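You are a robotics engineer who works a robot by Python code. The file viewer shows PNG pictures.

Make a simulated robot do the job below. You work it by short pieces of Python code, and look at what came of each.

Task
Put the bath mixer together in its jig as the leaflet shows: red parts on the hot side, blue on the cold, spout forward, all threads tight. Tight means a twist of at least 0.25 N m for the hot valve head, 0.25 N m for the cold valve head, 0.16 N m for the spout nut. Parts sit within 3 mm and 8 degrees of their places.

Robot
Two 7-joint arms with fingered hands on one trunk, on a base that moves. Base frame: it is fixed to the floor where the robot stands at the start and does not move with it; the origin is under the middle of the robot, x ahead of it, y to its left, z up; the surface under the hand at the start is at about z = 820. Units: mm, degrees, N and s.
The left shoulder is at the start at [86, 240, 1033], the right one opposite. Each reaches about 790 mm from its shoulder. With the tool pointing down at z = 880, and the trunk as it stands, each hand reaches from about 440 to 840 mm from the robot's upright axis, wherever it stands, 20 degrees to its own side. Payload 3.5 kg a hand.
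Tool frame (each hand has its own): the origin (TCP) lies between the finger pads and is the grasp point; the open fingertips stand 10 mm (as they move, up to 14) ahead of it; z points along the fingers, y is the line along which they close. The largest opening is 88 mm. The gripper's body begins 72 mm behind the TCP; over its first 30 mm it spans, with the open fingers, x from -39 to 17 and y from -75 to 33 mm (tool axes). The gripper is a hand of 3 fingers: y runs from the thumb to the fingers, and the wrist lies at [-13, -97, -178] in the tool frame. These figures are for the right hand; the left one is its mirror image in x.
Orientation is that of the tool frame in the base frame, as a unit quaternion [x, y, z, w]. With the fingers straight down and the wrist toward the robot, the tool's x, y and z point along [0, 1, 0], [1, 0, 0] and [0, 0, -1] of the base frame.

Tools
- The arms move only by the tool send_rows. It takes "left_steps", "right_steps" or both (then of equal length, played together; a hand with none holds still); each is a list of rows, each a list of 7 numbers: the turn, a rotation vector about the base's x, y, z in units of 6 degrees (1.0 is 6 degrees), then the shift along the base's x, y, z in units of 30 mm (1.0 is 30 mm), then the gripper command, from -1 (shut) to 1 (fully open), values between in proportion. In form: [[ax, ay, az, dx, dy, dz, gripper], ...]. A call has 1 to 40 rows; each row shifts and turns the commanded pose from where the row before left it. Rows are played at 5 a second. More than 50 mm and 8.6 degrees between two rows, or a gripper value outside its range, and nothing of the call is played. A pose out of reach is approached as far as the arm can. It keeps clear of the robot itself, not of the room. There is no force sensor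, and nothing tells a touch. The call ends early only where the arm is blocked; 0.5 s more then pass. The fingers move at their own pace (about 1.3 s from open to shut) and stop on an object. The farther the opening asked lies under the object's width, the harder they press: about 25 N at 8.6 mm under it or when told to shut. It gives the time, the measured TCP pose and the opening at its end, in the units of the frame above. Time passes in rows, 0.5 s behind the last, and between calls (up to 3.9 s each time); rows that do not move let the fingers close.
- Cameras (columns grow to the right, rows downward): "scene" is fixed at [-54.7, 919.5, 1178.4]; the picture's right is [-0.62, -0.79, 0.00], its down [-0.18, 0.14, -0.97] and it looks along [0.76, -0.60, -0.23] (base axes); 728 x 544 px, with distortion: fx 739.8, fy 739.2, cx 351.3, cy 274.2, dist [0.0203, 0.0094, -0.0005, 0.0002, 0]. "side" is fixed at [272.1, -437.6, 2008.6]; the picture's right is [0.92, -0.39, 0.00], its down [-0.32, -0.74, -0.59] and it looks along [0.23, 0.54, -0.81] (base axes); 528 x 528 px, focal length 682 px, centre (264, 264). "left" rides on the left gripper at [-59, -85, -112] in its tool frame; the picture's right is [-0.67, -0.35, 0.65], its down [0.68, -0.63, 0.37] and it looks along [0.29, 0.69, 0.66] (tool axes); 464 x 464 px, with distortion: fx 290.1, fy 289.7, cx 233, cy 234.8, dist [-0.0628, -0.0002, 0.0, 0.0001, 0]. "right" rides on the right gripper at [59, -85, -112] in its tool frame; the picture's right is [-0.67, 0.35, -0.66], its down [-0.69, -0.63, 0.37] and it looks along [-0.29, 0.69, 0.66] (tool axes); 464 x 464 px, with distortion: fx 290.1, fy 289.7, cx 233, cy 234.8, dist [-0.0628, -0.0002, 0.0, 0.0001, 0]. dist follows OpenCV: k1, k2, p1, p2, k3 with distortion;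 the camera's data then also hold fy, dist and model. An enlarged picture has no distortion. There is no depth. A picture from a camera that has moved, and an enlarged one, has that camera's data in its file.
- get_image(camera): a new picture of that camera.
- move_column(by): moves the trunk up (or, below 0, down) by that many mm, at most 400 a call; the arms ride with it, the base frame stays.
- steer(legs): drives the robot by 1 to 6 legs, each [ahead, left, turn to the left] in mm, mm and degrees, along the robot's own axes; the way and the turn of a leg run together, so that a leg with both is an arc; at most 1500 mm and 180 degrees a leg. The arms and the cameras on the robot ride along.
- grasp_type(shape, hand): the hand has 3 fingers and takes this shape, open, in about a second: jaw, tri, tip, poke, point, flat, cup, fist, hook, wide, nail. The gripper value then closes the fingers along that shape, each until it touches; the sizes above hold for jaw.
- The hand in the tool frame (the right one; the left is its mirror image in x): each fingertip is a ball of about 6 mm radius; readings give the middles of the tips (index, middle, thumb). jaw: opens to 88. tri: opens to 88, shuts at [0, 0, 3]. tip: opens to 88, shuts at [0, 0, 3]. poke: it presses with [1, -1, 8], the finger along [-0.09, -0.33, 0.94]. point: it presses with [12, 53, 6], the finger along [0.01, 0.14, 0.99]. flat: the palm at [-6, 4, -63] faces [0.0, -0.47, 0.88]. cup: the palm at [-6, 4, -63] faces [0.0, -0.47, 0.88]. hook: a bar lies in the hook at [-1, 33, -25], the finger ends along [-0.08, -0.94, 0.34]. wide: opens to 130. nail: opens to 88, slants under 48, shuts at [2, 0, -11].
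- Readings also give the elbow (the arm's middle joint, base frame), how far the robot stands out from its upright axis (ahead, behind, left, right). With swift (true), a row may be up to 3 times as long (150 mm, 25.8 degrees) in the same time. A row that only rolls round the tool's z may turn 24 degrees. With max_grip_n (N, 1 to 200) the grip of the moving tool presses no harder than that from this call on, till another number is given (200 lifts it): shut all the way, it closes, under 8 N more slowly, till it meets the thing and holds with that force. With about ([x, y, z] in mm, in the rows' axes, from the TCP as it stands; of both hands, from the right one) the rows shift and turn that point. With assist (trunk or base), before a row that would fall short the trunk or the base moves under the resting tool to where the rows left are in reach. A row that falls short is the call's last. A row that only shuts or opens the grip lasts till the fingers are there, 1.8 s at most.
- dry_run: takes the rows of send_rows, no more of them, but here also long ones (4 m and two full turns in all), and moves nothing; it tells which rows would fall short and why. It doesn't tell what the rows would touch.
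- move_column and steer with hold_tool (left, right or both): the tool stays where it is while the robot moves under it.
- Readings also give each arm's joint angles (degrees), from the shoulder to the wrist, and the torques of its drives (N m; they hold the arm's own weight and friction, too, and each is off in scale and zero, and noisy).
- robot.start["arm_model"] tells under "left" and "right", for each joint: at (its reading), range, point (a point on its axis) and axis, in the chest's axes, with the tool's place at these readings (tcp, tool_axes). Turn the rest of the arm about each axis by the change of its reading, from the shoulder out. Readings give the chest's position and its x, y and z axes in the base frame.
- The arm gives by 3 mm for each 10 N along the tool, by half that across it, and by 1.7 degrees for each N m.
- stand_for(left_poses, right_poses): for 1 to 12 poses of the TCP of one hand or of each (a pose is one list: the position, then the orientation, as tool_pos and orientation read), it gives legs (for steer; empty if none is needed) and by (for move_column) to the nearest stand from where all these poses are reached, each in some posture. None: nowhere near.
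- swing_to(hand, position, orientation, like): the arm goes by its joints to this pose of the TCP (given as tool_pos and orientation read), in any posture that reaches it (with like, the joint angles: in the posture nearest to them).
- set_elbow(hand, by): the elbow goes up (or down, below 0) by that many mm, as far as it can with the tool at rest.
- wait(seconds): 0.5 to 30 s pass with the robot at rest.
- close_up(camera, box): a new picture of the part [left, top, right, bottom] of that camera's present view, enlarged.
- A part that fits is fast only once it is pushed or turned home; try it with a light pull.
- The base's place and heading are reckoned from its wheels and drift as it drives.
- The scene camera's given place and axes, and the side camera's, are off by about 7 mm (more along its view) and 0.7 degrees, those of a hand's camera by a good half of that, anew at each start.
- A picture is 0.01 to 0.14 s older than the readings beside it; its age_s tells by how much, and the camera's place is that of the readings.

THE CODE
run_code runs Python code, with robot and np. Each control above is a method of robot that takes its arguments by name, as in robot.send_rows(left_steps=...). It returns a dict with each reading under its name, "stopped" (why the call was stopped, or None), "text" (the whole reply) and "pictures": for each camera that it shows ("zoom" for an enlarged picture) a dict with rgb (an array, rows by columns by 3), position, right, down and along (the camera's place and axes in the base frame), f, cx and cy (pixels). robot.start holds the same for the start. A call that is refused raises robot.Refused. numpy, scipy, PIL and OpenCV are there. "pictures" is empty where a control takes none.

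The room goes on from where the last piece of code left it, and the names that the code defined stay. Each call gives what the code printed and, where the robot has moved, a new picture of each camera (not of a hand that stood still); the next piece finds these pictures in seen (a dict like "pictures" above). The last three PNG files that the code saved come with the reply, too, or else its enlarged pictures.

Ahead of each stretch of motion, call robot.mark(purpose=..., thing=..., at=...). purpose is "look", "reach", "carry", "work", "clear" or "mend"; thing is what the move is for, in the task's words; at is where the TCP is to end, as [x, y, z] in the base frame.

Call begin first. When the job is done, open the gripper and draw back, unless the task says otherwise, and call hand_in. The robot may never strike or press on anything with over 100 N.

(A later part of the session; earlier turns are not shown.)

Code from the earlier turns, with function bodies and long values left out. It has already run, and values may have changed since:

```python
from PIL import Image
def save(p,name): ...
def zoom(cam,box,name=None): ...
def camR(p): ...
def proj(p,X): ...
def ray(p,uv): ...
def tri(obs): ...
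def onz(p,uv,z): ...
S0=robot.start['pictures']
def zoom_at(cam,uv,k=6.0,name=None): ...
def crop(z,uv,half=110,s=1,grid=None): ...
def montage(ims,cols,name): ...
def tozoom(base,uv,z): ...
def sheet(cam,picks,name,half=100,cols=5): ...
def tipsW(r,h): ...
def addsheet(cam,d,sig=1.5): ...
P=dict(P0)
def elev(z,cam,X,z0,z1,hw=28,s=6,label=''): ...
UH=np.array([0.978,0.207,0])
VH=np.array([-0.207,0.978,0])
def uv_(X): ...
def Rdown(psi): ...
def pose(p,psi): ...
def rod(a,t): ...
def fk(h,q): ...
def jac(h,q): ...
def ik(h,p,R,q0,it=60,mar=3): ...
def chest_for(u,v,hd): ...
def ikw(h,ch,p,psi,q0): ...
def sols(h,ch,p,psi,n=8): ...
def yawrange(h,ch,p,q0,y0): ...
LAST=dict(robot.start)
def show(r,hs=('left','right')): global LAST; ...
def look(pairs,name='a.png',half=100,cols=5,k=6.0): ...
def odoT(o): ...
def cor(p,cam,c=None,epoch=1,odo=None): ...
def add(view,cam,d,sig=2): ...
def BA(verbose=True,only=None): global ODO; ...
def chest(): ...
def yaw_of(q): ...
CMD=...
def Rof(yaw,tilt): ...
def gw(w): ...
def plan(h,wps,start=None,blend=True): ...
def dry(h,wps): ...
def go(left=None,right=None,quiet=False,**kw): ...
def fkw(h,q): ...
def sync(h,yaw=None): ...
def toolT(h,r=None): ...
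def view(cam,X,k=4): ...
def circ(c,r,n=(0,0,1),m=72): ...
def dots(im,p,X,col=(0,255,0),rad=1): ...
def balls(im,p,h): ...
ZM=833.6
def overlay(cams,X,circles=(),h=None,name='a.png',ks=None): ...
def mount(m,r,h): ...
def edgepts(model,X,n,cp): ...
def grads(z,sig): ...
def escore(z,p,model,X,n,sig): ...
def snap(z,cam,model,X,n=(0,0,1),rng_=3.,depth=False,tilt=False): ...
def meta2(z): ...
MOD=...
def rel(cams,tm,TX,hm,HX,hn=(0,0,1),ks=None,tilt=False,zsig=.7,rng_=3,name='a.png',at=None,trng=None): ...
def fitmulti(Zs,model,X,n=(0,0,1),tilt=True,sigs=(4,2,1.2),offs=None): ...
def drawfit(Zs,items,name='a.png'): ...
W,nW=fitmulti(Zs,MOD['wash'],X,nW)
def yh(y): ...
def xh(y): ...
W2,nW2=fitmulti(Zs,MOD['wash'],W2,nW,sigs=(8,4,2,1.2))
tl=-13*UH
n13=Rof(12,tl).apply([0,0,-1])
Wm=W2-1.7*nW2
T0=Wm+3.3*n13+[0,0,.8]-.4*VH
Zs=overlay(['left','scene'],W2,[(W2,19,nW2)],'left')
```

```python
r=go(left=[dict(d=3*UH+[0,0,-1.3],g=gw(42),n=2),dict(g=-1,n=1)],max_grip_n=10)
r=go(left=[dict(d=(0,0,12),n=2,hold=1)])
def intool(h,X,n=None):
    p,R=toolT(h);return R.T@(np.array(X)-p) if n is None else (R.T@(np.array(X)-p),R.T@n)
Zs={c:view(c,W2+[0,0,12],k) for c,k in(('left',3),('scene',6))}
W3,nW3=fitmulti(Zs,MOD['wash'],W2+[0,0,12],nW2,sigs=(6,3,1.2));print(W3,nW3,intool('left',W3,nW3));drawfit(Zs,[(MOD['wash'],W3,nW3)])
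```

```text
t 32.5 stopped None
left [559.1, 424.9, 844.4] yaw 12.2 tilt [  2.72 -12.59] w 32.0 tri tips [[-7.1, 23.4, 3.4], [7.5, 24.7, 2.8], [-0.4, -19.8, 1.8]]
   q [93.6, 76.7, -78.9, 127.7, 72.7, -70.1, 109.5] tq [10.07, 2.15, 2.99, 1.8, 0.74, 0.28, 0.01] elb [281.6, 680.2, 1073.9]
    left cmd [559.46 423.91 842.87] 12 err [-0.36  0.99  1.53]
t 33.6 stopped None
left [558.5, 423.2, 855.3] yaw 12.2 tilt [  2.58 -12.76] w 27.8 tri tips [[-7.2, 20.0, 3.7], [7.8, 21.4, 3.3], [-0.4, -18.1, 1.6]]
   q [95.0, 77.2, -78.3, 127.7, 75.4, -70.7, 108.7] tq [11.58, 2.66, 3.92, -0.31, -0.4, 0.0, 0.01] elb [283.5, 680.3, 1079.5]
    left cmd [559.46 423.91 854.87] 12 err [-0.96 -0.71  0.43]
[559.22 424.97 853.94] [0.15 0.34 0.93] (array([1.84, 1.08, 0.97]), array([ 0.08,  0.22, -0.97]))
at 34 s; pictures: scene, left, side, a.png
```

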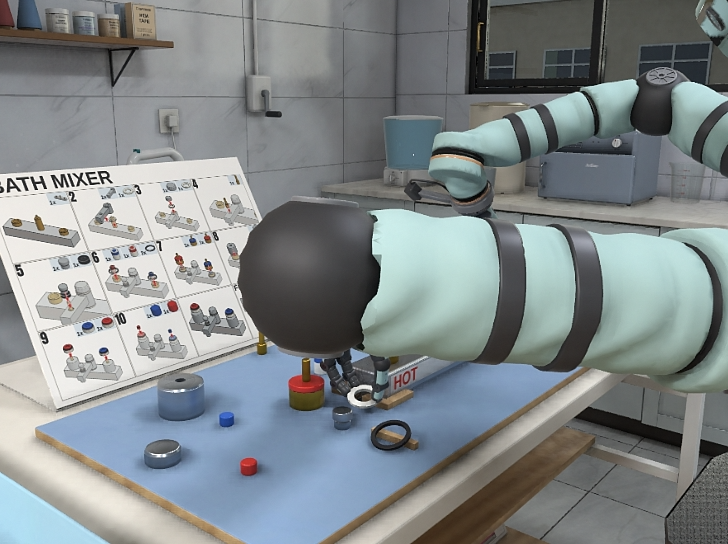

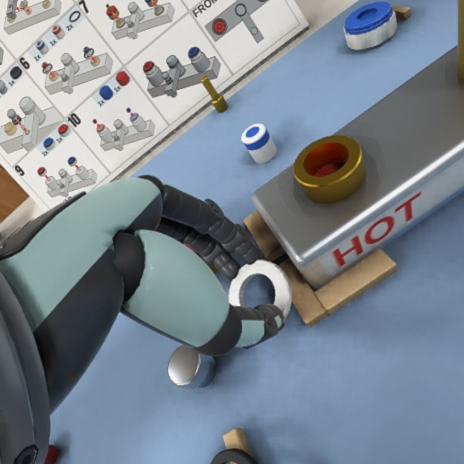

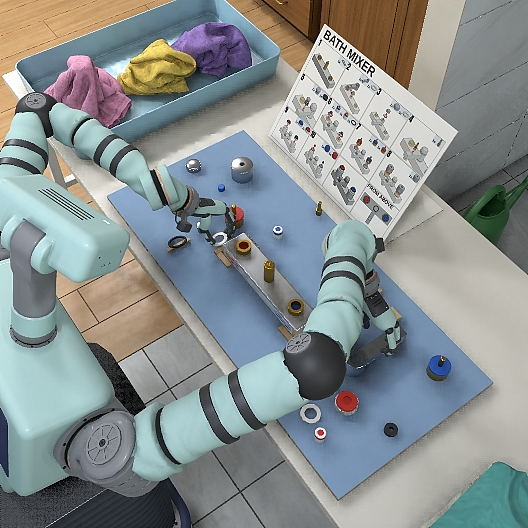

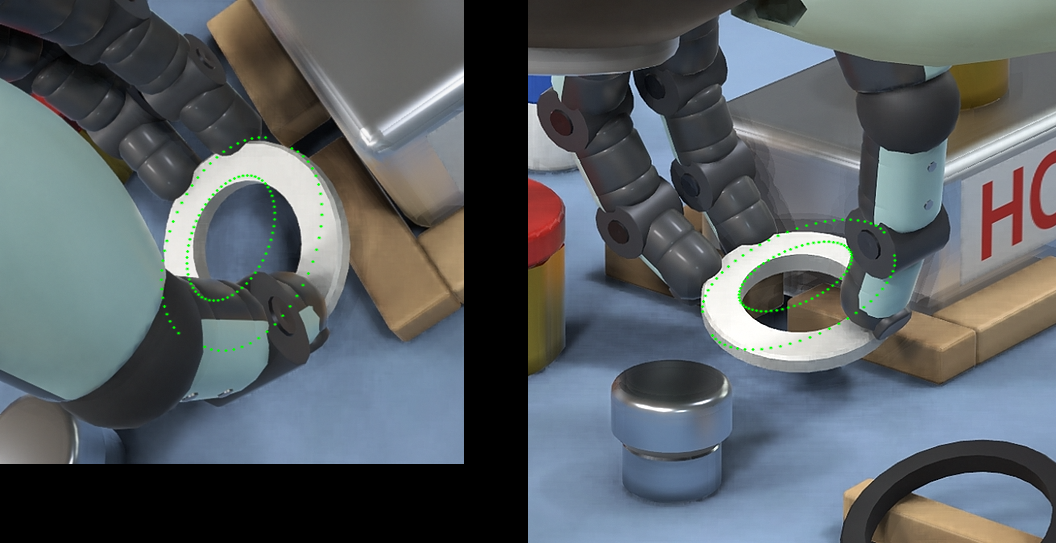

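```python
r=go(left=[dict(d=(0,0,-7),n=1,hold=1),dict(g=gw(50),n=1),dict(d=(0,0,-1),n=1,hold=1)],max_grip_n=2)
Zs={c:view(c,W2,k) for c,k in(('left',3),('scene',6),('side',6))}
W3,nW3=fitmulti(Zs,MOD['wash'],W2,nW2,sigs=(8,4,2,1.2));print(W3,nW3,uv_(W3),intool('left',W3,nW3));drawfit(Zs,[(MOD['wash'],W3,nW3)])
```

```text
t 35.7 stopped None
left [558.8, 423.0, 847.8] yaw 12.2 tilt [  2.58 -12.76] w 48.9 tri tips [[-7.2, 30.8, 3.9], [7.1, 31.0, 3.4], [0.5, -31.8, 1.7]]
   q [93.9, 76.7, -78.6, 127.6, 73.8, -70.3, 109.1] tq [11.18, 3.18, 3.89, -0.1, -0.32, 0.01, 0.04] elb [283.5, 681.1, 1073.2]
    left cmd [559.46 423.91 846.87] 12 err [-0.66 -0.91  0.93]
[559.19 423.58 841.98] [-0.04  0.26  0.96] [-19. 155. 842.] (array([1.79, 0.52, 5.56]), array([ 0.04,  0.02, -1.  ]))
at 36 s; pictures: scene, left, side, a.png
```

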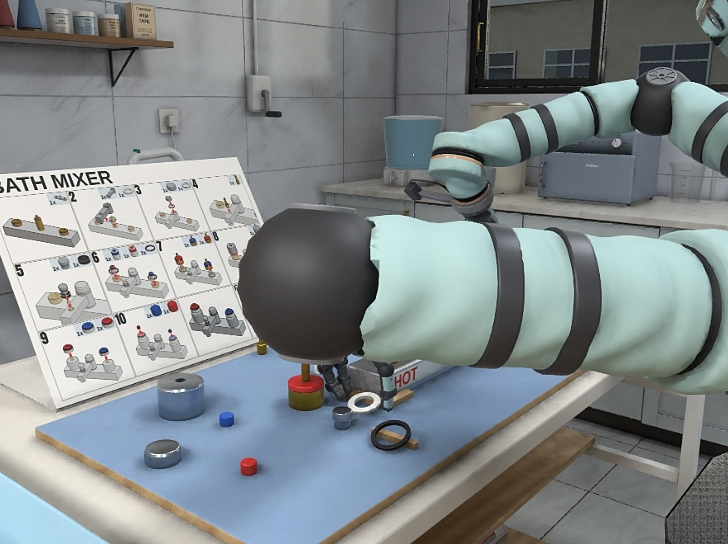

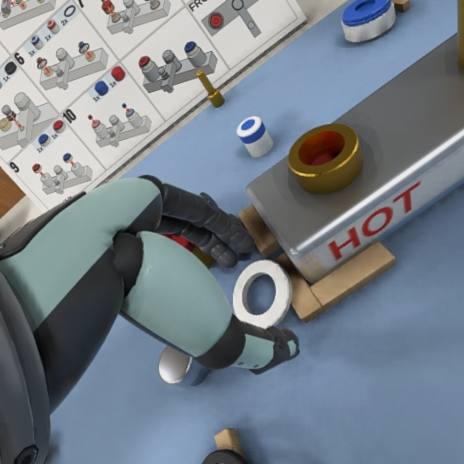

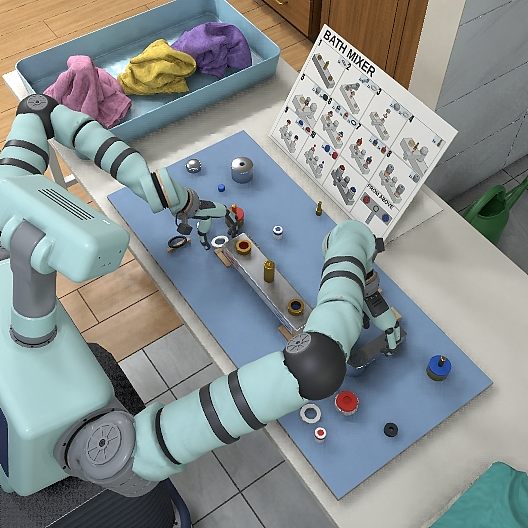

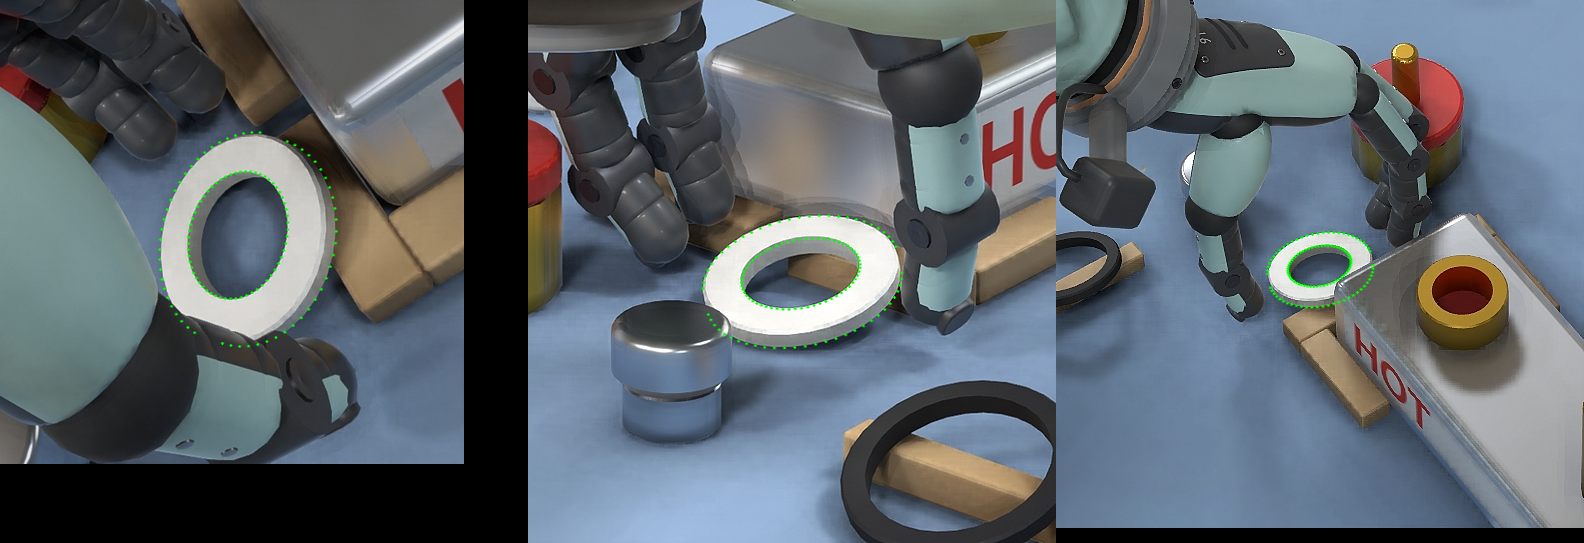

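```python
tl=-13*UH-3.3*VH;Rt=Rof(12,tl);Wm=W3-1.7*nW3
tp=np.array([[-7.1,23,3.6],[7.5,23.5,3.1],[0,-24,1.7]])
T0=Wm-Rt.apply([0.2,0,2.6]);T0[2]+=839.6-(T0+Rt.apply(tp[1]))[2]
print(T0,(T0+Rt.apply(tp)-Wm)@nW3)
r=go(left=[dict(p=T0,tilt=tl,g=gw(44),n=2,hold=1),dict(g=-1,n=1)],max_grip_n=2)
print((tipsW(LAST,'left')-Wm)@nW3)
r=go(left=[dict(d=(0,0,8),n=2,hold=1)])
Zs={c:view(c,W3+[0,0,8],k) for c,k in(('left',3),('scene',6))}
W4,nW4=fitmulti(Zs,MOD['wash'],W3+[0,0,8],nW3,sigs=(6,3,1.2));print(W4,nW4,intool('left',W4,nW4),(tipsW(LAST,'left')-W4)@nW4+1.7);drawfit(Zs,[(MOD['wash'],W4,nW4)])
```

```text
[559.03 423.48 842.97] [ 0.46  1.6  -0.84]
t 37.4 stopped None
left [560.1, 425.1, 845.8] yaw 12.5 tilt [  5.98 -12.15] w 38.5 tri tips [[-7.8, 29.2, 4.4], [7.8, 23.4, 3.8], [1.0, -25.1, 3.2]]
   q [92.0, 77.0, -78.2, 129.7, 67.4, -70.8, 113.0] tq [9.06, 2.0, 2.81, 2.03, 0.69, 0.25, -0.05] elb [280.9, 682.1, 1073.2]
    left cmd [559.03 423.48 842.97] 12 err [1.07 1.62 2.83]
[3.29 4.02 0.7 ]
t 38.5 stopped None
left [560.4, 423.7, 850.8] yaw 12.4 tilt [  5.65 -12.19] w 29.9 tri tips [[-7.9, 14.5, 4.1], [7.8, 23.4, 3.8], [-0.1, -24.7, 2.5]]
   q [92.8, 77.4, -77.9, 129.8, 69.1, -70.9, 112.2] tq [11.55, 2.59, 3.86, -0.08, -0.38, -0.02, 0.01] elb [277.7, 681.6, 1075.9]
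    left cmd [559.03 423.48 850.97] 12 err [ 1.37  0.22 -0.17]
[558.5  423.51 841.69] [-0.04  0.25  0.97] (array([ 2.27, -2.37,  8.71]), array([ 0.03,  0.07, -1.  ])) [7.16 8.48 6.33]
at 39 s; pictures: scene, left, side, a.png
```

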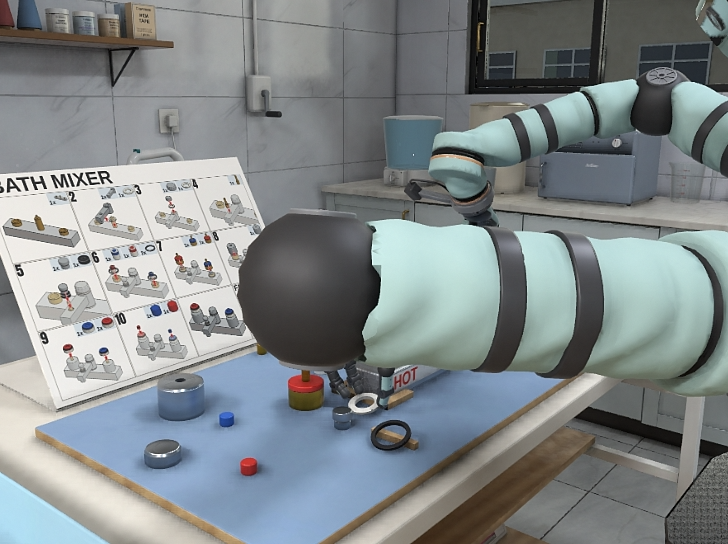

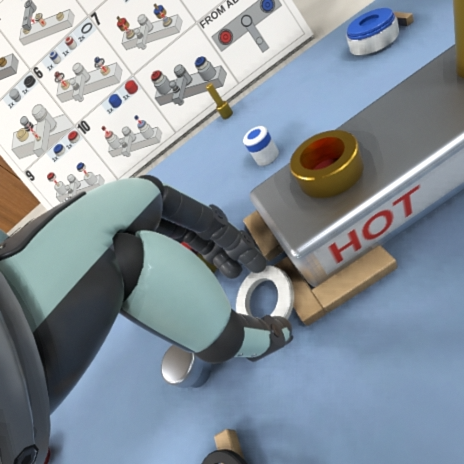

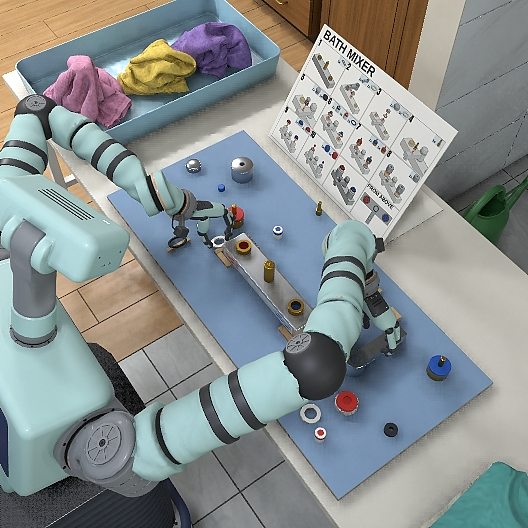

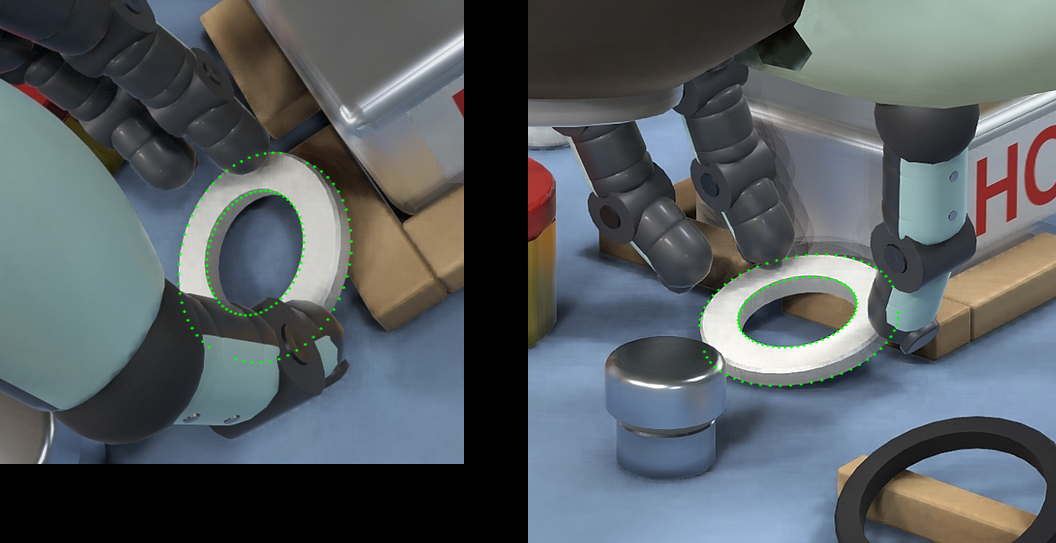

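```python
W3=W4.copy();nW3=nW4.copy()
tl=-10*UH;Rt=Rof(8,tl)
T0=W3-Rt.apply([-1.1,-.7,-8]);print(T0)
robot.mark(purpose='mend',thing='white washer',at=list(map(float,T0)))
r=go(left=[dict(p=[T0[0]-4,T0[1]+2,880],tilt=tl,yaw=8,g=gw(60),n=3)],max_grip_n=200,quiet=True)
r=show(robot.grasp_type(shape='nail',hand='left'),['left']);CMD['left']['g']=1
r=go(left=[dict(g=gw(48),d=(0,0,-3),n=3),dict(p=T0-1.5*UH+[0,0,10],n=2),dict(p=T0-1.5*UH,n=2,hold=1)])
Zs={c:view(c,W3,k) for c,k in(('left',3),('scene',6),('side',6))}
Zs=overlay(['left','scene','side'],W3,[(W3,19,nW3)],'left')
print(intool('left',W3,nW3))
```

```text
[559.33 423.32 833.63]
    left cmd [555.33 425.32 880.  ] 8 err [-0.13  0.58  0.2 ]
t 40.6 stopped None
left [555.7, 425.0, 879.1] yaw 8.1 tilt [ 2.07 -9.81] w 85.9 nail tips [[-0.6, 47.6, 2.3], [7.3, -3.0, -35.6], [-0.5, -49.9, 1.4]]
   q [98.2, 78.8, -77.1, 128.6, 80.7, -72.5, 102.7] tq [11.27, 2.36, 3.96, -0.98, -0.38, 0.01, 0.02] elb [276.0, 681.6, 1089.0]
t 42.4 stopped None
left [557.6, 423.0, 833.3] yaw 8.1 tilt [ 2.07 -9.81] w 48.2 nail tips [[-0.3, 29.4, -10.6], [7.0, -2.8, -40.1], [-0.3, -30.7, -11.3]]
   q [93.0, 75.7, -80.2, 127.4, 70.5, -69.3, 105.6] tq [11.2, 3.24, 4.01, 0.28, -0.41, 0.01, 0.04] elb [288.3, 676.6, 1072.8]
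    left cmd [557.87 423.01 833.63] 8 err [-0.27 -0.01 -0.33]
(array([-1.09,  1.06, -8.31]), array([ 0.08,  0.01, -1.  ]))
at 42 s; pictures: scene, left, side, a.png
```

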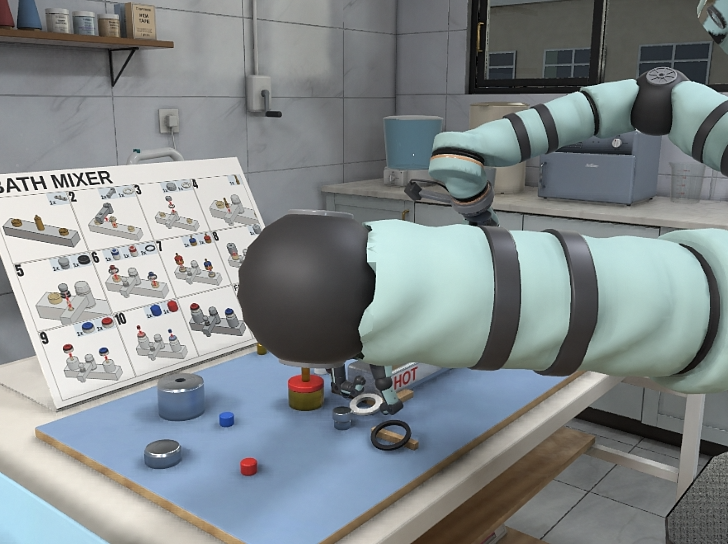

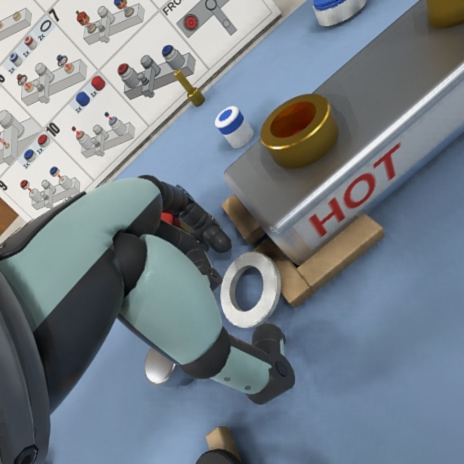

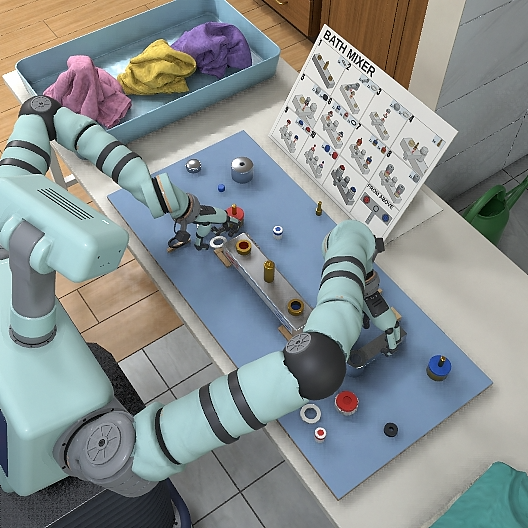

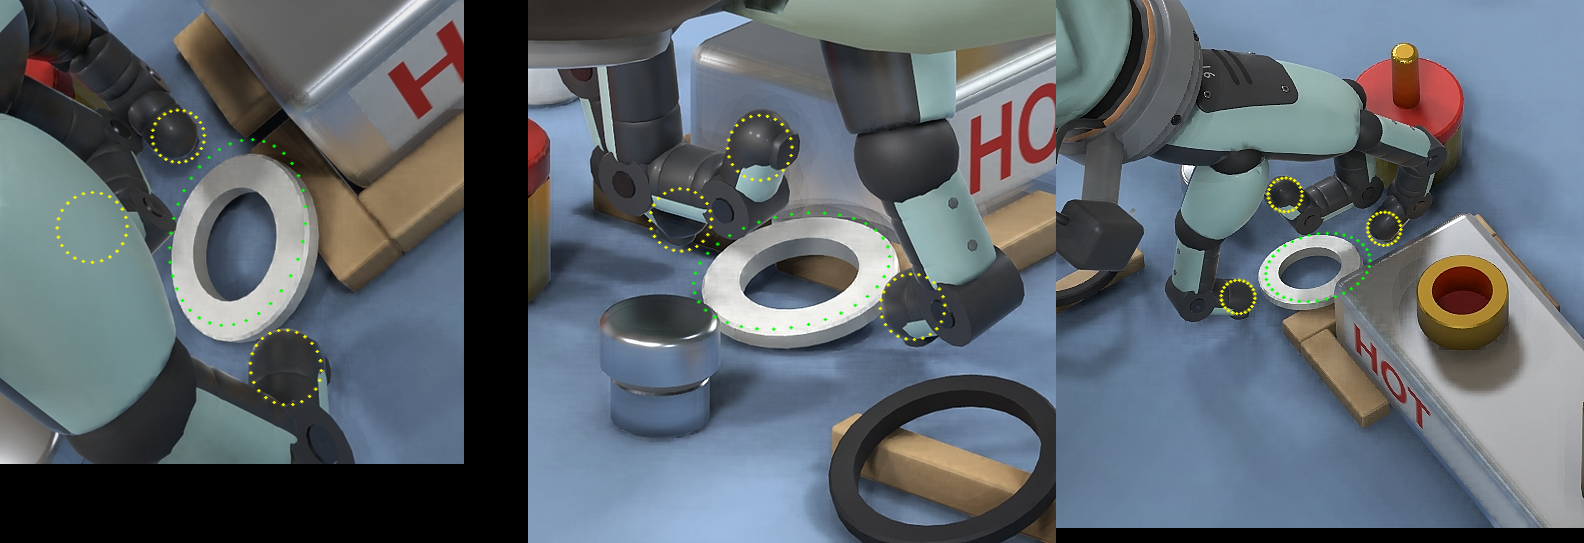

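```python
W3,nW3=fitmulti(Zs,MOD['wash'],W3-3*UH,nW3,sigs=(6,3,1.2));a,b=intool('left',W3,nW3);print(W3,nW3,a,b)
dl=Rt.apply(a-np.array([-1.1,-.7,-8]));print(dl)
r=go(left=[dict(d=dl,n=1,hold=1),dict(g=-1,n=1)],max_grip_n=2)
r=go(left=[dict(d=(0,0,8),n=2)])
Zs={c:view(c,W3+[0,0,8],k) for c,k in(('left',3),('scene',6),('side',6))}
W4,nW4=fitmulti(Zs,MOD['wash'],W3+[0,0,8],nW3,sigs=(6,3,1.2));print(W4,nW4,intool('left',W4,nW4));drawfit(Zs,[(MOD['wash'],W4,nW4)])
```

```text
[555.4  423.91 841.85] [-0.04  0.26  0.97] [-0.31 -1.95 -8.65] [ 0.09  0.01 -1.  ]
[-1.37  0.71  0.49]
t 44.1 stopped None
left [557.2, 423.7, 833.9] yaw 8.1 tilt [ 2.07 -9.81] w 31.5 nail tips [[-0.5, 19.4, -10.1], [6.8, -2.8, -42.0], [-0.7, -24.8, -11.0]]
   q [93.0, 75.9, -80.2, 127.5, 70.6, -69.3, 105.5] tq [11.3, 2.64, 3.48, 0.52, 0.05, 0.03, 0.01] elb [285.1, 680.1, 1068.4]
    left cmd [556.5  423.72 834.12] 8 err [ 0.7  -0.02 -0.22]
t 44.8 stopped None
left [557.4, 423.2, 841.6] yaw 8.1 tilt [ 2.29 -9.71] w 30.9 nail tips [[-0.5, 19.4, -10.1], [6.5, -2.9, -42.0], [-1.0, -23.8, -11.1]]
   q [94.0, 76.3, -79.8, 127.8, 72.1, -69.9, 105.2] tq [11.48, 2.99, 3.91, -0.59, -0.35, 0.02, -0.01] elb [284.3, 681.4, 1078.1]
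    left cmd [556.5  423.72 842.12] 8 err [ 0.9  -0.52 -0.52]
[555.12 422.72 848.25] [0.   0.24 0.97] (array([-1.31, -2.22, -6.56]), array([ 0.07,  0.05, -1.  ]))
at 45 s; pictures: scene, left, side, a.png
```

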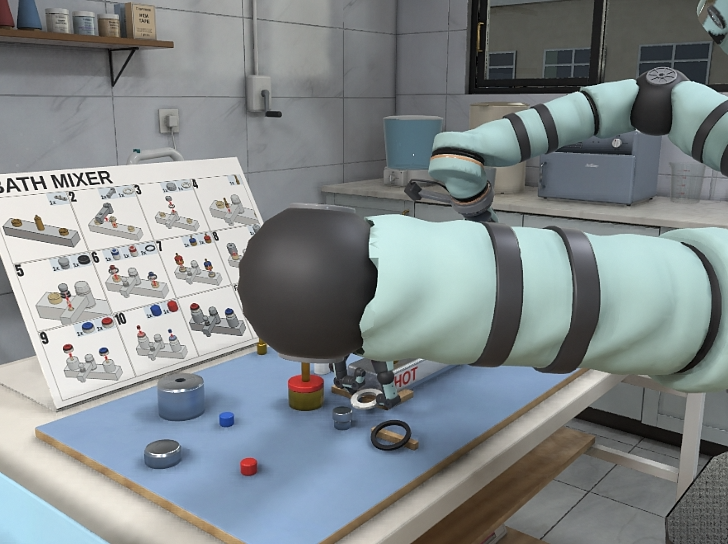

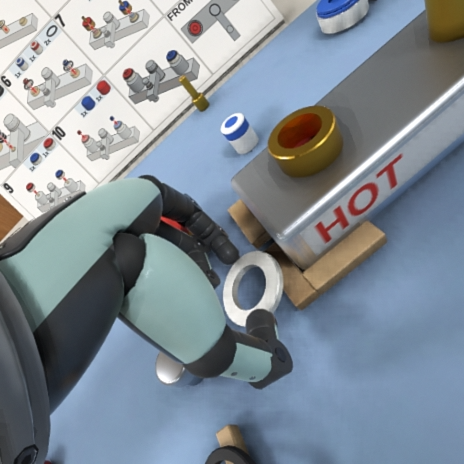

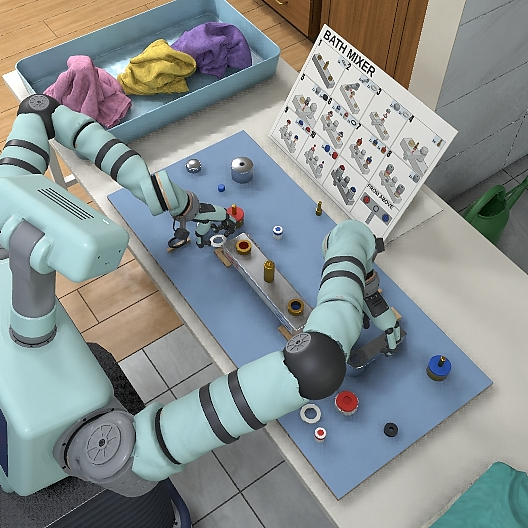

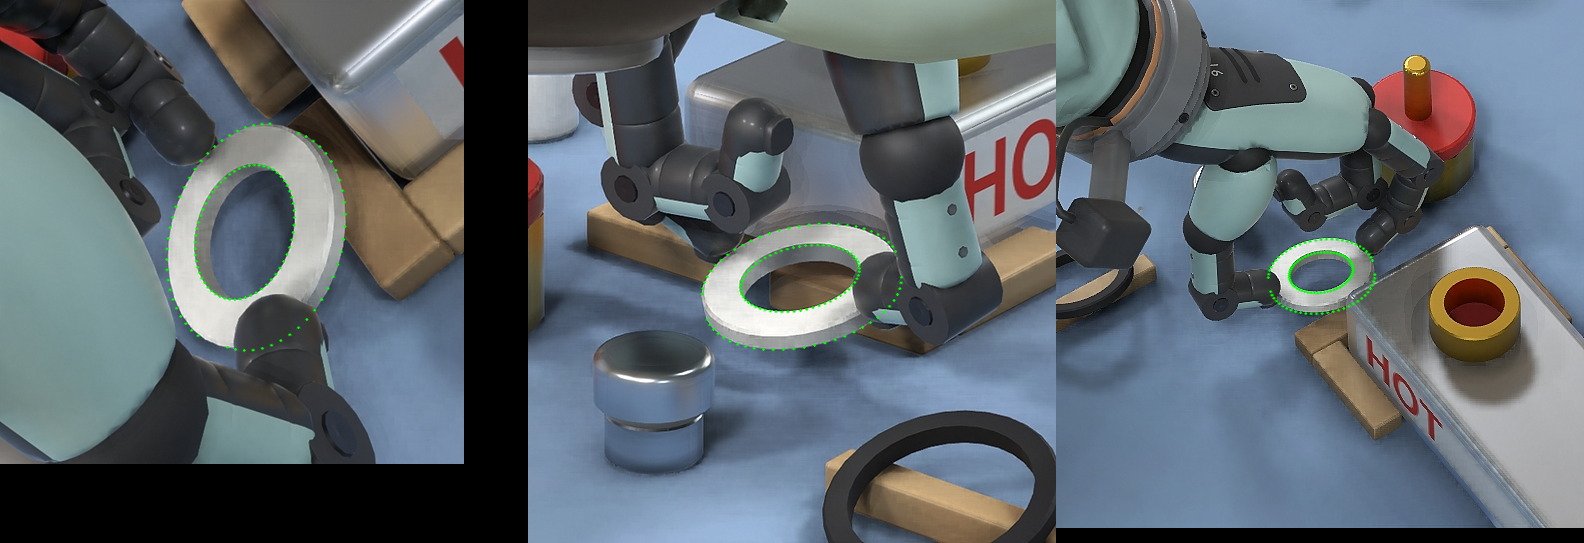

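```python
def level(yaw,n_tool):
    n=Rdown(yaw).apply(n_tool);n=n/np.linalg.norm(n);ax=np.cross(n,[0,0,1.]);return np.degrees(ax/max(1e-9,np.linalg.norm(ax))*np.arcsin(np.linalg.norm(ax)))
a,b=intool('left',W4,nW4);tl=level(0,b);Rt=Rof(0,tl);print(tl)
Tp=np.array([*P['post'][:2],937.5])-Rt.apply(a)
robot.mark(purpose='carry',thing='white washer',at=list(map(float,Tp-[0,0,14])))
r=go(left=[dict(d=(0,0,55),n=2,via=1),dict(p=Tp+[-6,25,4],yaw=0,tilt=tl,n=4,via=1),dict(p=Tp,n=1)])
if r['left_width']>27:
    r=go(left=[dict(d=(0,0,-13),n=2)])
    H=rel(['left','side'],MOD['post'],P['post'],MOD['wash'],CMD['left']['p']+Rt.apply(a),tilt=True)
```

```text
[ 3.97 -3.02  0.  ]
t 46.8 stopped None
left [612.1, 276.0, 930.2] yaw -0.4 tilt [2.92 4.2 ] w 0.3 nail tips [[-3.1, 2.6, -10.2], [6.9, -3.3, -40.2], [-2.3, -7.7, -11.5]]
   q [117.2, 44.9, -81.3, 108.3, 92.6, -94.1, 108.6] tq [14.07, 2.87, 4.34, -1.65, -0.59, -0.03, -0.01] elb [402.9, 540.4, 1134.4]
    left cmd [612.1  277.55 931.17] 0 err [ 0.   -1.55 -0.97]
at 47 s; pictures: scene, left, side
```

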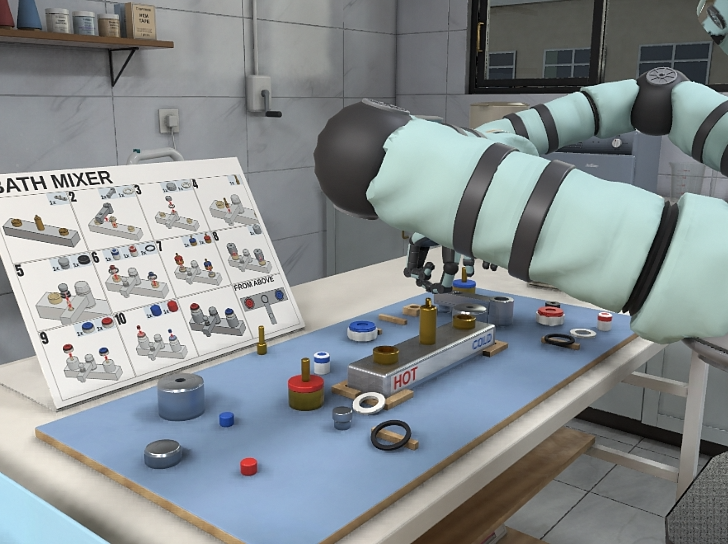

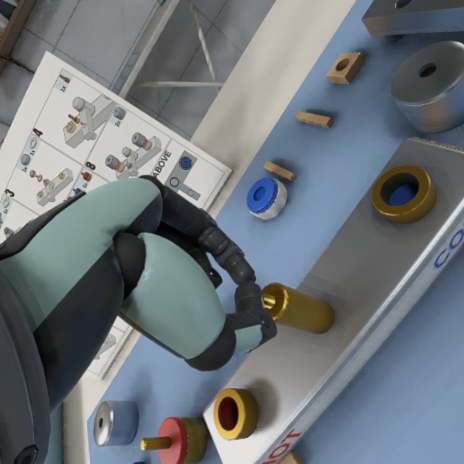

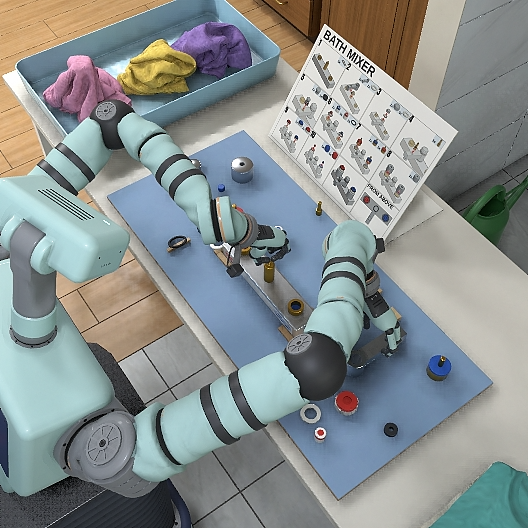

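```python
T=tipsW(LAST,'left');mid=(T[0]+T[2])/2
z=view('scene',mid,6);im=z['rgb'].copy();p=cor(z,'scene');uv=proj(p,mid)[0]
c,o=crop(z,uv,130,3);p2=dict(meta2(p));p2['f']*=3;p2['cx']=(p['cx']-o[0])*3;p2['cy']=(p['cy']-o[1])*3;balls(c,p2,'left');Image.fromarray(c).save('a.png')
print('px/mm',p2['f']/np.dot(mid-p['position'],p['along']))
Zs={c:view(c,W3,k) for c,k in(('scene',6),('side',6))}
X=onz(cor(S0['scene'],'scene'),(368,402),842);print(X)
W5,nW5=fitmulti({'scene':Zs['scene']},MOD['wash'],X,nW3,sigs=(8,4,2,1.2));print(W5,nW5,uv_(W5));drawfit(Zs,[(MOD['wash'],W5,nW5)],'b.png')
```

```text
px/mm 13.905344751767394
[555.65 420.44 842.  ]
[564.6  411.86 836.74] [-0.06  0.28  0.96] [-16. 142. 837.]
at 47 s; pictures: a.png, b.png
```

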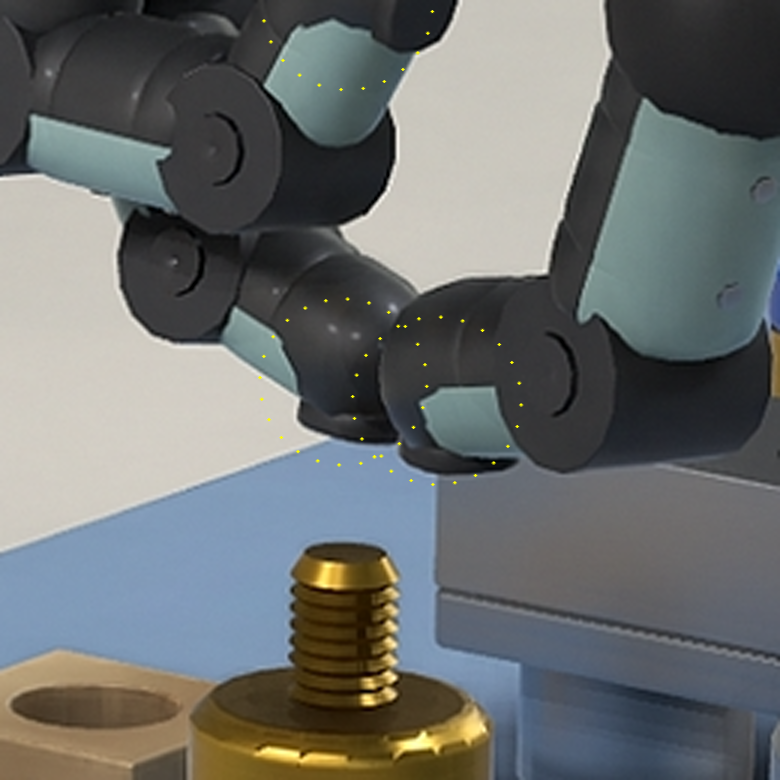

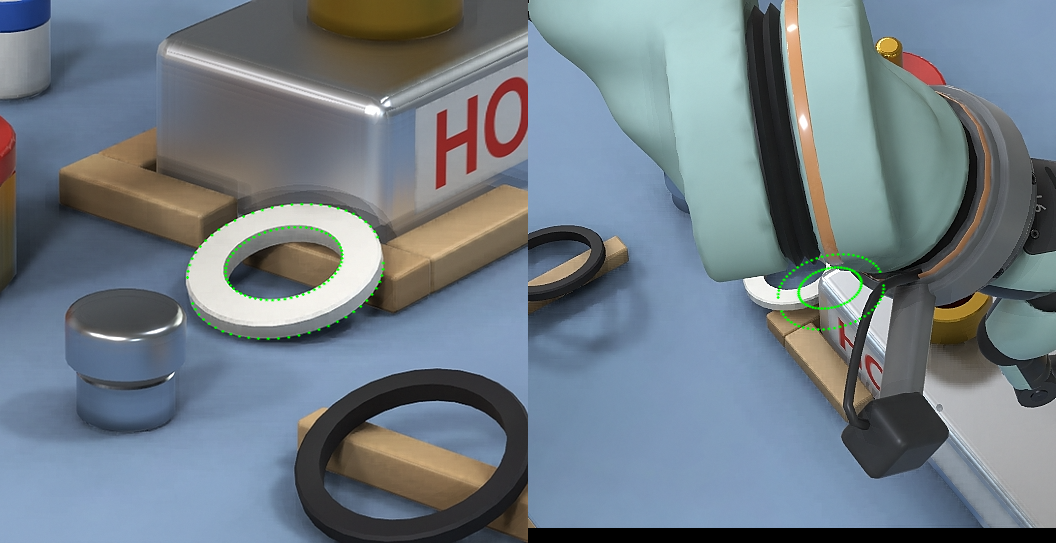

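```python
ps=cor(meta2(Zs['scene']),'scene')
for px,z in [((60,207),ZM),((200,250),ZM),((392,311),ZM)]:
    X=onz(ps,(px[0]+100,px[1]),z);d=X-P['post'];print(X,d@UH,d@VH)
robot.mark(purpose='mend',thing='white washer',at=[555,421,843])
r=go(left=[dict(d=(-6,25,3),n=1,via=1),dict(p=[555,423,900],yaw=17,tilt=-13*UH,g=gw(70),n=4)],max_grip_n=200,quiet=True)
r=show(robot.grasp_type(shape='tri',hand='left'),['left']);CMD['left']['g']=1
r=go(left=[dict(p=[554,422,880],g=gw(50),n=2),dict(p=[553,421,856],n=3,hold=1)])
W5=np.array([555.6,420.4,842]);Zs={c:view(c,W5,k) for c,k in(('left',3),('scene',6),('side',6))}
W5,nW5=fitmulti(Zs,MOD['wash'],W5,nW3,sigs=(8,4,2,1.2));d=W5-P['post'];print(W5,nW5,d@UH,d@VH);drawfit(Zs,[(MOD['wash'],W5,nW5)])
```

```text
[619.85 424.71 833.6 ] 40.909011029823596 143.50534750535343
[585.23 416.11 833.6 ] 5.266381797995808 142.2583533711972
[539.62 405.58 833.6 ] -41.51105295260155 141.3982496032796
    left cmd [555. 423. 900.] 17 err [ 0.  -2.1 -1. ]
t 49.4 stopped None
left [553.4, 422.6, 899.3] yaw 17.0 tilt [  2.65 -12.71] w 85.6 tri tips [[-6.9, 48.0, 3.0], [7.0, 46.1, 3.8], [-0.4, -48.5, 2.3]]
   q [102.5, 78.5, -78.3, 128.8, 85.5, -77.7, 114.1] tq [11.46, 2.35, 3.97, -1.37, -0.46, 0.0, -0.01] elb [279.0, 676.3, 1106.6]
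t 51.0 stopped None
left [552.7, 420.9, 857.6] yaw 17.0 tilt [  2.65 -12.71] w 48.3 tri tips [[-6.6, 29.9, 3.2], [6.8, 31.1, 3.4], [0.2, -30.9, 2.3]]
   q [96.5, 76.3, -79.8, 129.2, 76.3, -75.7, 117.1] tq [11.76, 2.64, 3.93, -0.67, -0.4, -0.02, -0.02] elb [287.5, 678.9, 1085.2]
    left cmd [553. 421. 856.] 17 err [-0.3 -0.1  1.6]
[554.66 420.12 842.29] [-0.04  0.28  0.96] -23.801271960534574 152.50394032841706
at 51 s; pictures: scene, left, side, a.png
```

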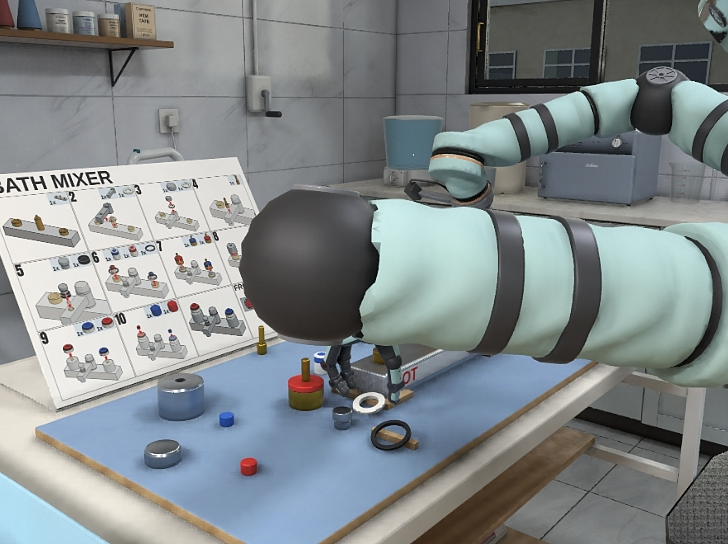

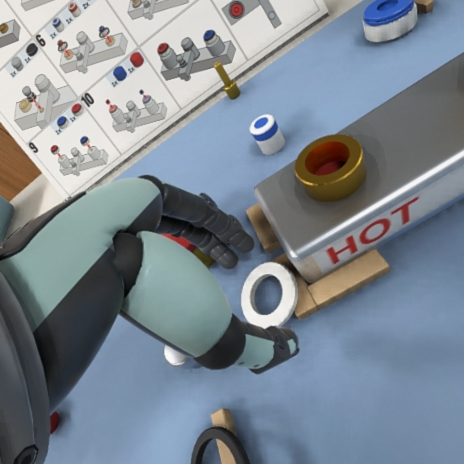

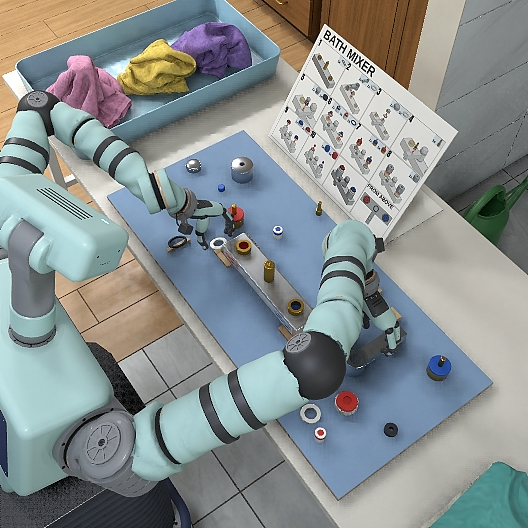

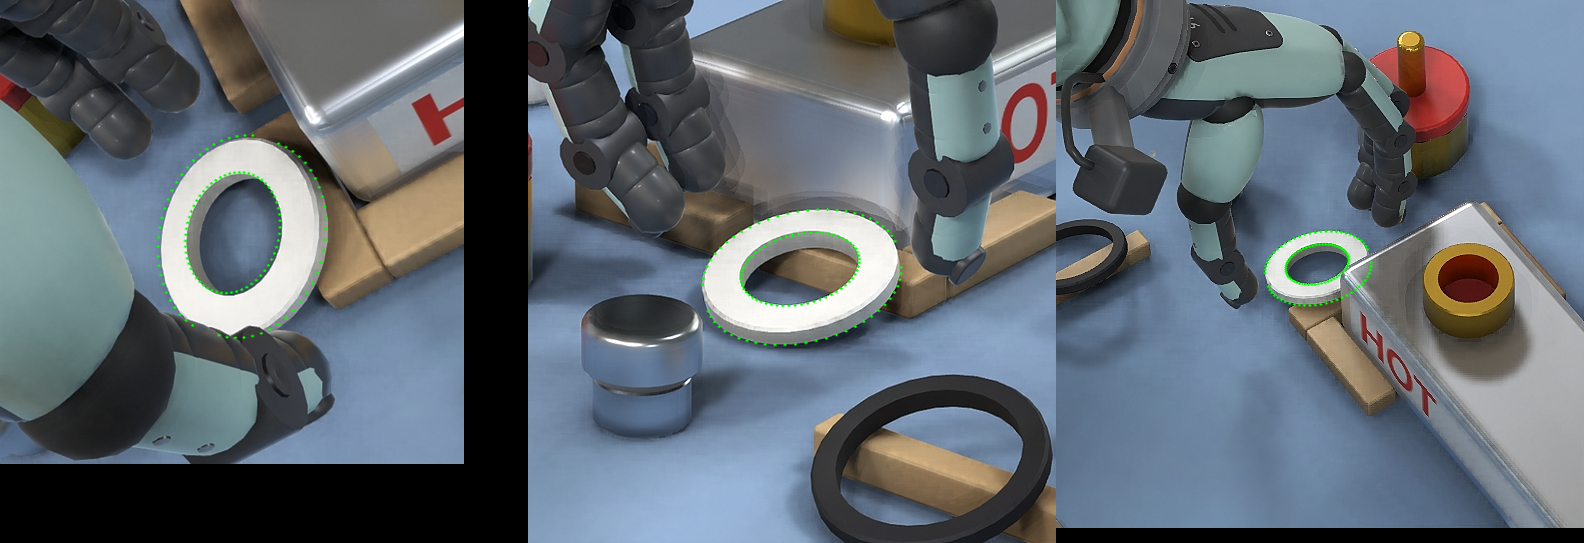

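```python
tl=-10*UH-1.8*VH;yw=19;Rt=Rof(yw,tl);Wm=W5-1.7*nW5
tp=np.array([[-7,23.7,3.5],[7.2,23.7,3.3],[0,-24.5,2.2]])
T0=Wm-Rt.apply([0.1,0,2.8]);T0[2]+=840.1-(T0+Rt.apply(tp[1]))[2]
tw=T0+Rt.apply(tp);print(T0,(tw-Wm)@nW5,(tw-P['post'])@VH,(tw-P['post'])@UH,tw[:,2])
r=go(left=[dict(p=T0+[0,0,4],tilt=tl,yaw=yw,g=gw(44),n=2),dict(p=T0,n=1,hold=2)])
tw=tipsW(LAST,'left');print((tw-Wm)@nW5,(tw-P['post'])@VH,tw[:,2])
Zs=overlay(['left','scene','side'],W5,[(W5,19,nW5)],'left')
```

```text
[554.57 420.   844.39] [ 0.92  2.62 -0.  ] [147.89 161.8  149.  ] [  0.55  -1.16 -48.14] [842.4  840.1  841.98]
t 52.1 stopped None
left [555.7, 420.3, 844.3] yaw 18.9 tilt [ 3.82 -9.19] w 43.8 tri tips [[-7.2, 27.3, 3.3], [7.6, 27.9, 3.2], [-0.3, -27.9, 2.6]]
   q [96.6, 72.9, -81.6, 129.2, 73.8, -81.6, 122.9] tq [11.91, 2.78, 3.96, -0.49, -0.49, -0.03, -0.02] elb [301.0, 668.5, 1081.2]
    left cmd [554.57 420.   844.39] 19 err [ 1.13  0.3  -0.09]
[ 1.27  3.01 -0.71] [148.19 162.74 148.34] [842.6  840.14 841.48]
at 52 s; pictures: scene, left, side, a.png
```

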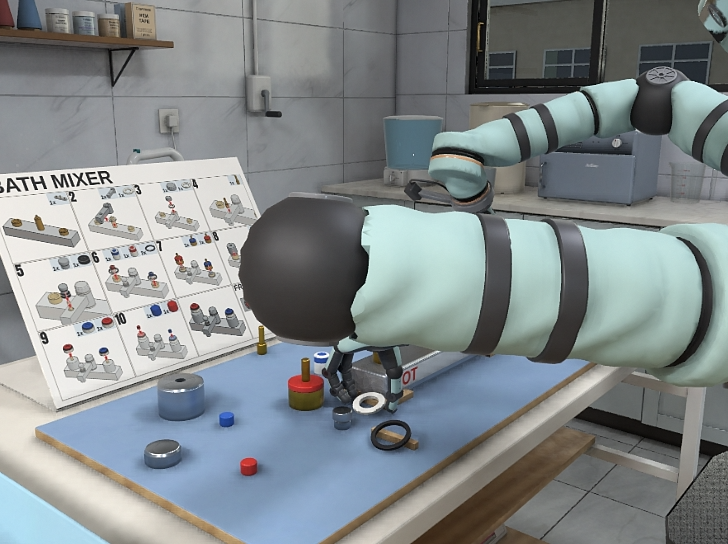

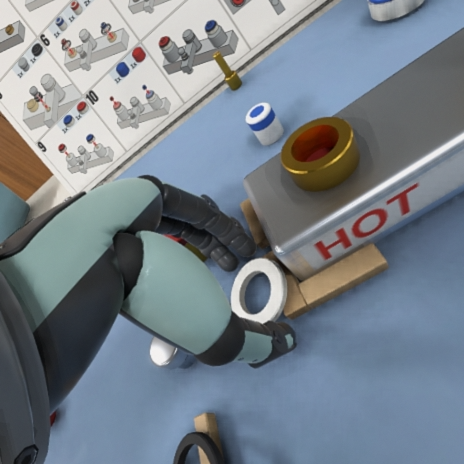

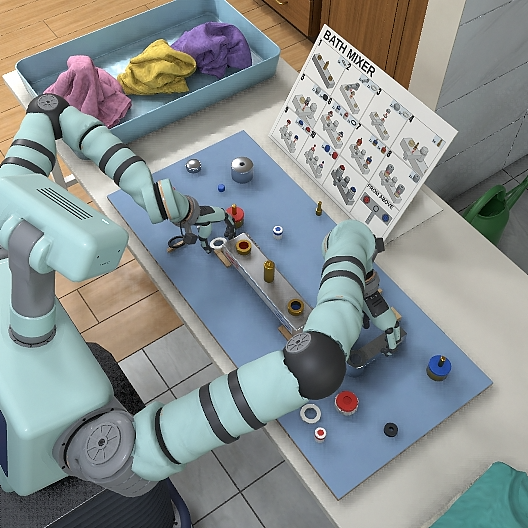

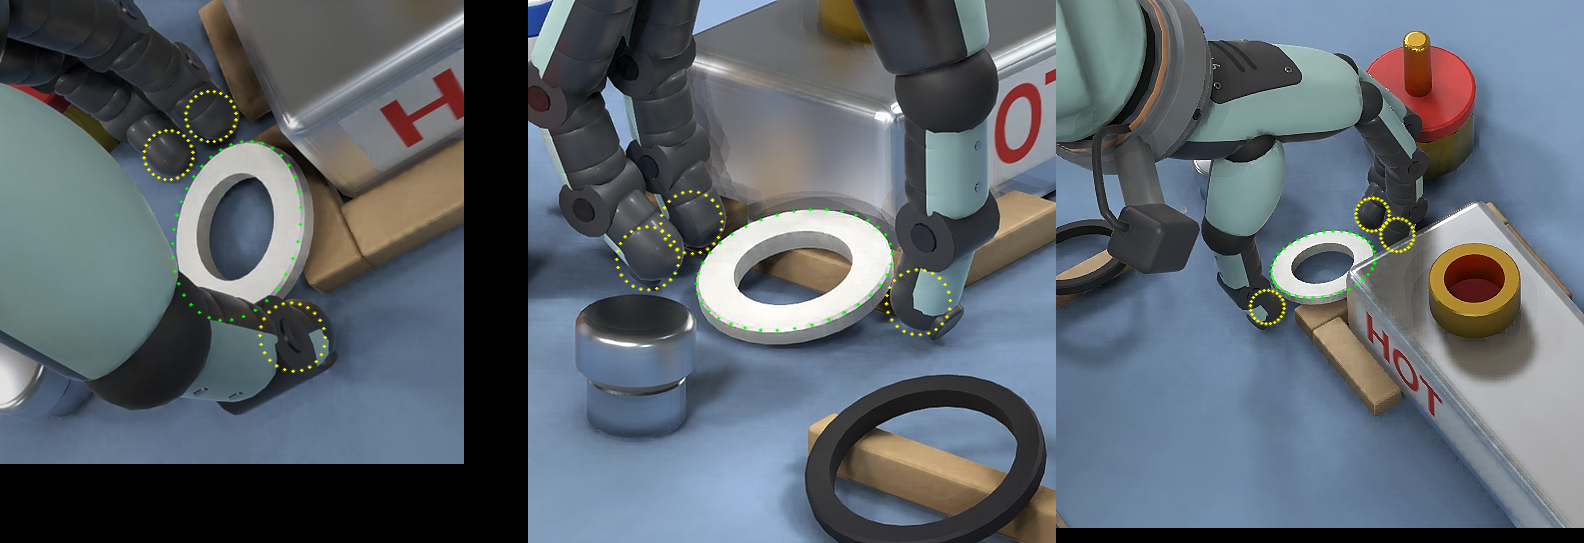

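```python
tl=-11.5*UH-1.0*VH;yw=15;Rt=Rof(yw,tl)
T1=Wm-Rt.apply([0.1,0,2.8]);T1[2]+=839.3-(T1+Rt.apply(tp[1]))[2];T1-=.5*UH
r=go(left=[dict(d=-.7*UH,g=gw(39),n=2),dict(p=T1,tilt=tl,yaw=yw,n=1,hold=1)],max_grip_n=8)
tw=tipsW(LAST,'left');print((tw-Wm)@nW5,(tw-P['post'])@VH,(tw-P['post'])@UH,tw[:,2])
r=go(left=[dict(g=-1,n=1)],max_grip_n=3)
tw=tipsW(LAST,'left');print((tw-Wm)@nW5,(tw-P['post'])@VH,(tw-P['post'])@UH,tw[:,2])
Zs=overlay(['left','scene'],W5,[(W5,19,nW5)],'left')
```

```text
t 53.4 stopped None
left [554.7, 420.5, 845.1] yaw 15.2 tilt [  3.49 -11.  ] w 38.7 tri tips [[-6.8, 25.3, 2.5], [7.3, 25.9, 4.0], [0.2, -25.7, 2.2]]
   q [94.8, 75.0, -80.4, 129.3, 72.0, -75.6, 116.7] tq [11.88, 2.86, 3.92, -0.24, -0.49, -0.03, 0.06] elb [289.7, 674.3, 1078.1]
    left cmd [554.1  419.98 843.81] 15 err [0.6  0.52 1.29]
[2.49 2.19 1.26] [147.14 160.65 151.19] [  1.98   1.86 -49.3 ] [844.24 839.94 842.68]
t 54.3 stopped None
left [554.8, 420.3, 845.1] yaw 15.2 tilt [  3.49 -11.  ] w 33.0 tri tips [[-7.1, 21.9, 3.5], [6.9, 22.4, 2.8], [-0.3, -23.0, 2.2]]
   q [94.8, 75.0, -80.4, 129.3, 72.0, -75.7, 116.8] tq [11.06, 2.56, 3.92, -0.24, -0.38, -0.02, -0.01] elb [289.7, 674.3, 1078.1]
    left cmd [554.1  419.98 843.81] 15 err [0.7  0.32 1.29]
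[1.27 3.15 1.27] [146.23 160.09 150.63] [ -1.32  -1.58 -46.52] [843.29 841.17 842.8 ]
at 54 s; pictures: scene, left, side, a.png
```

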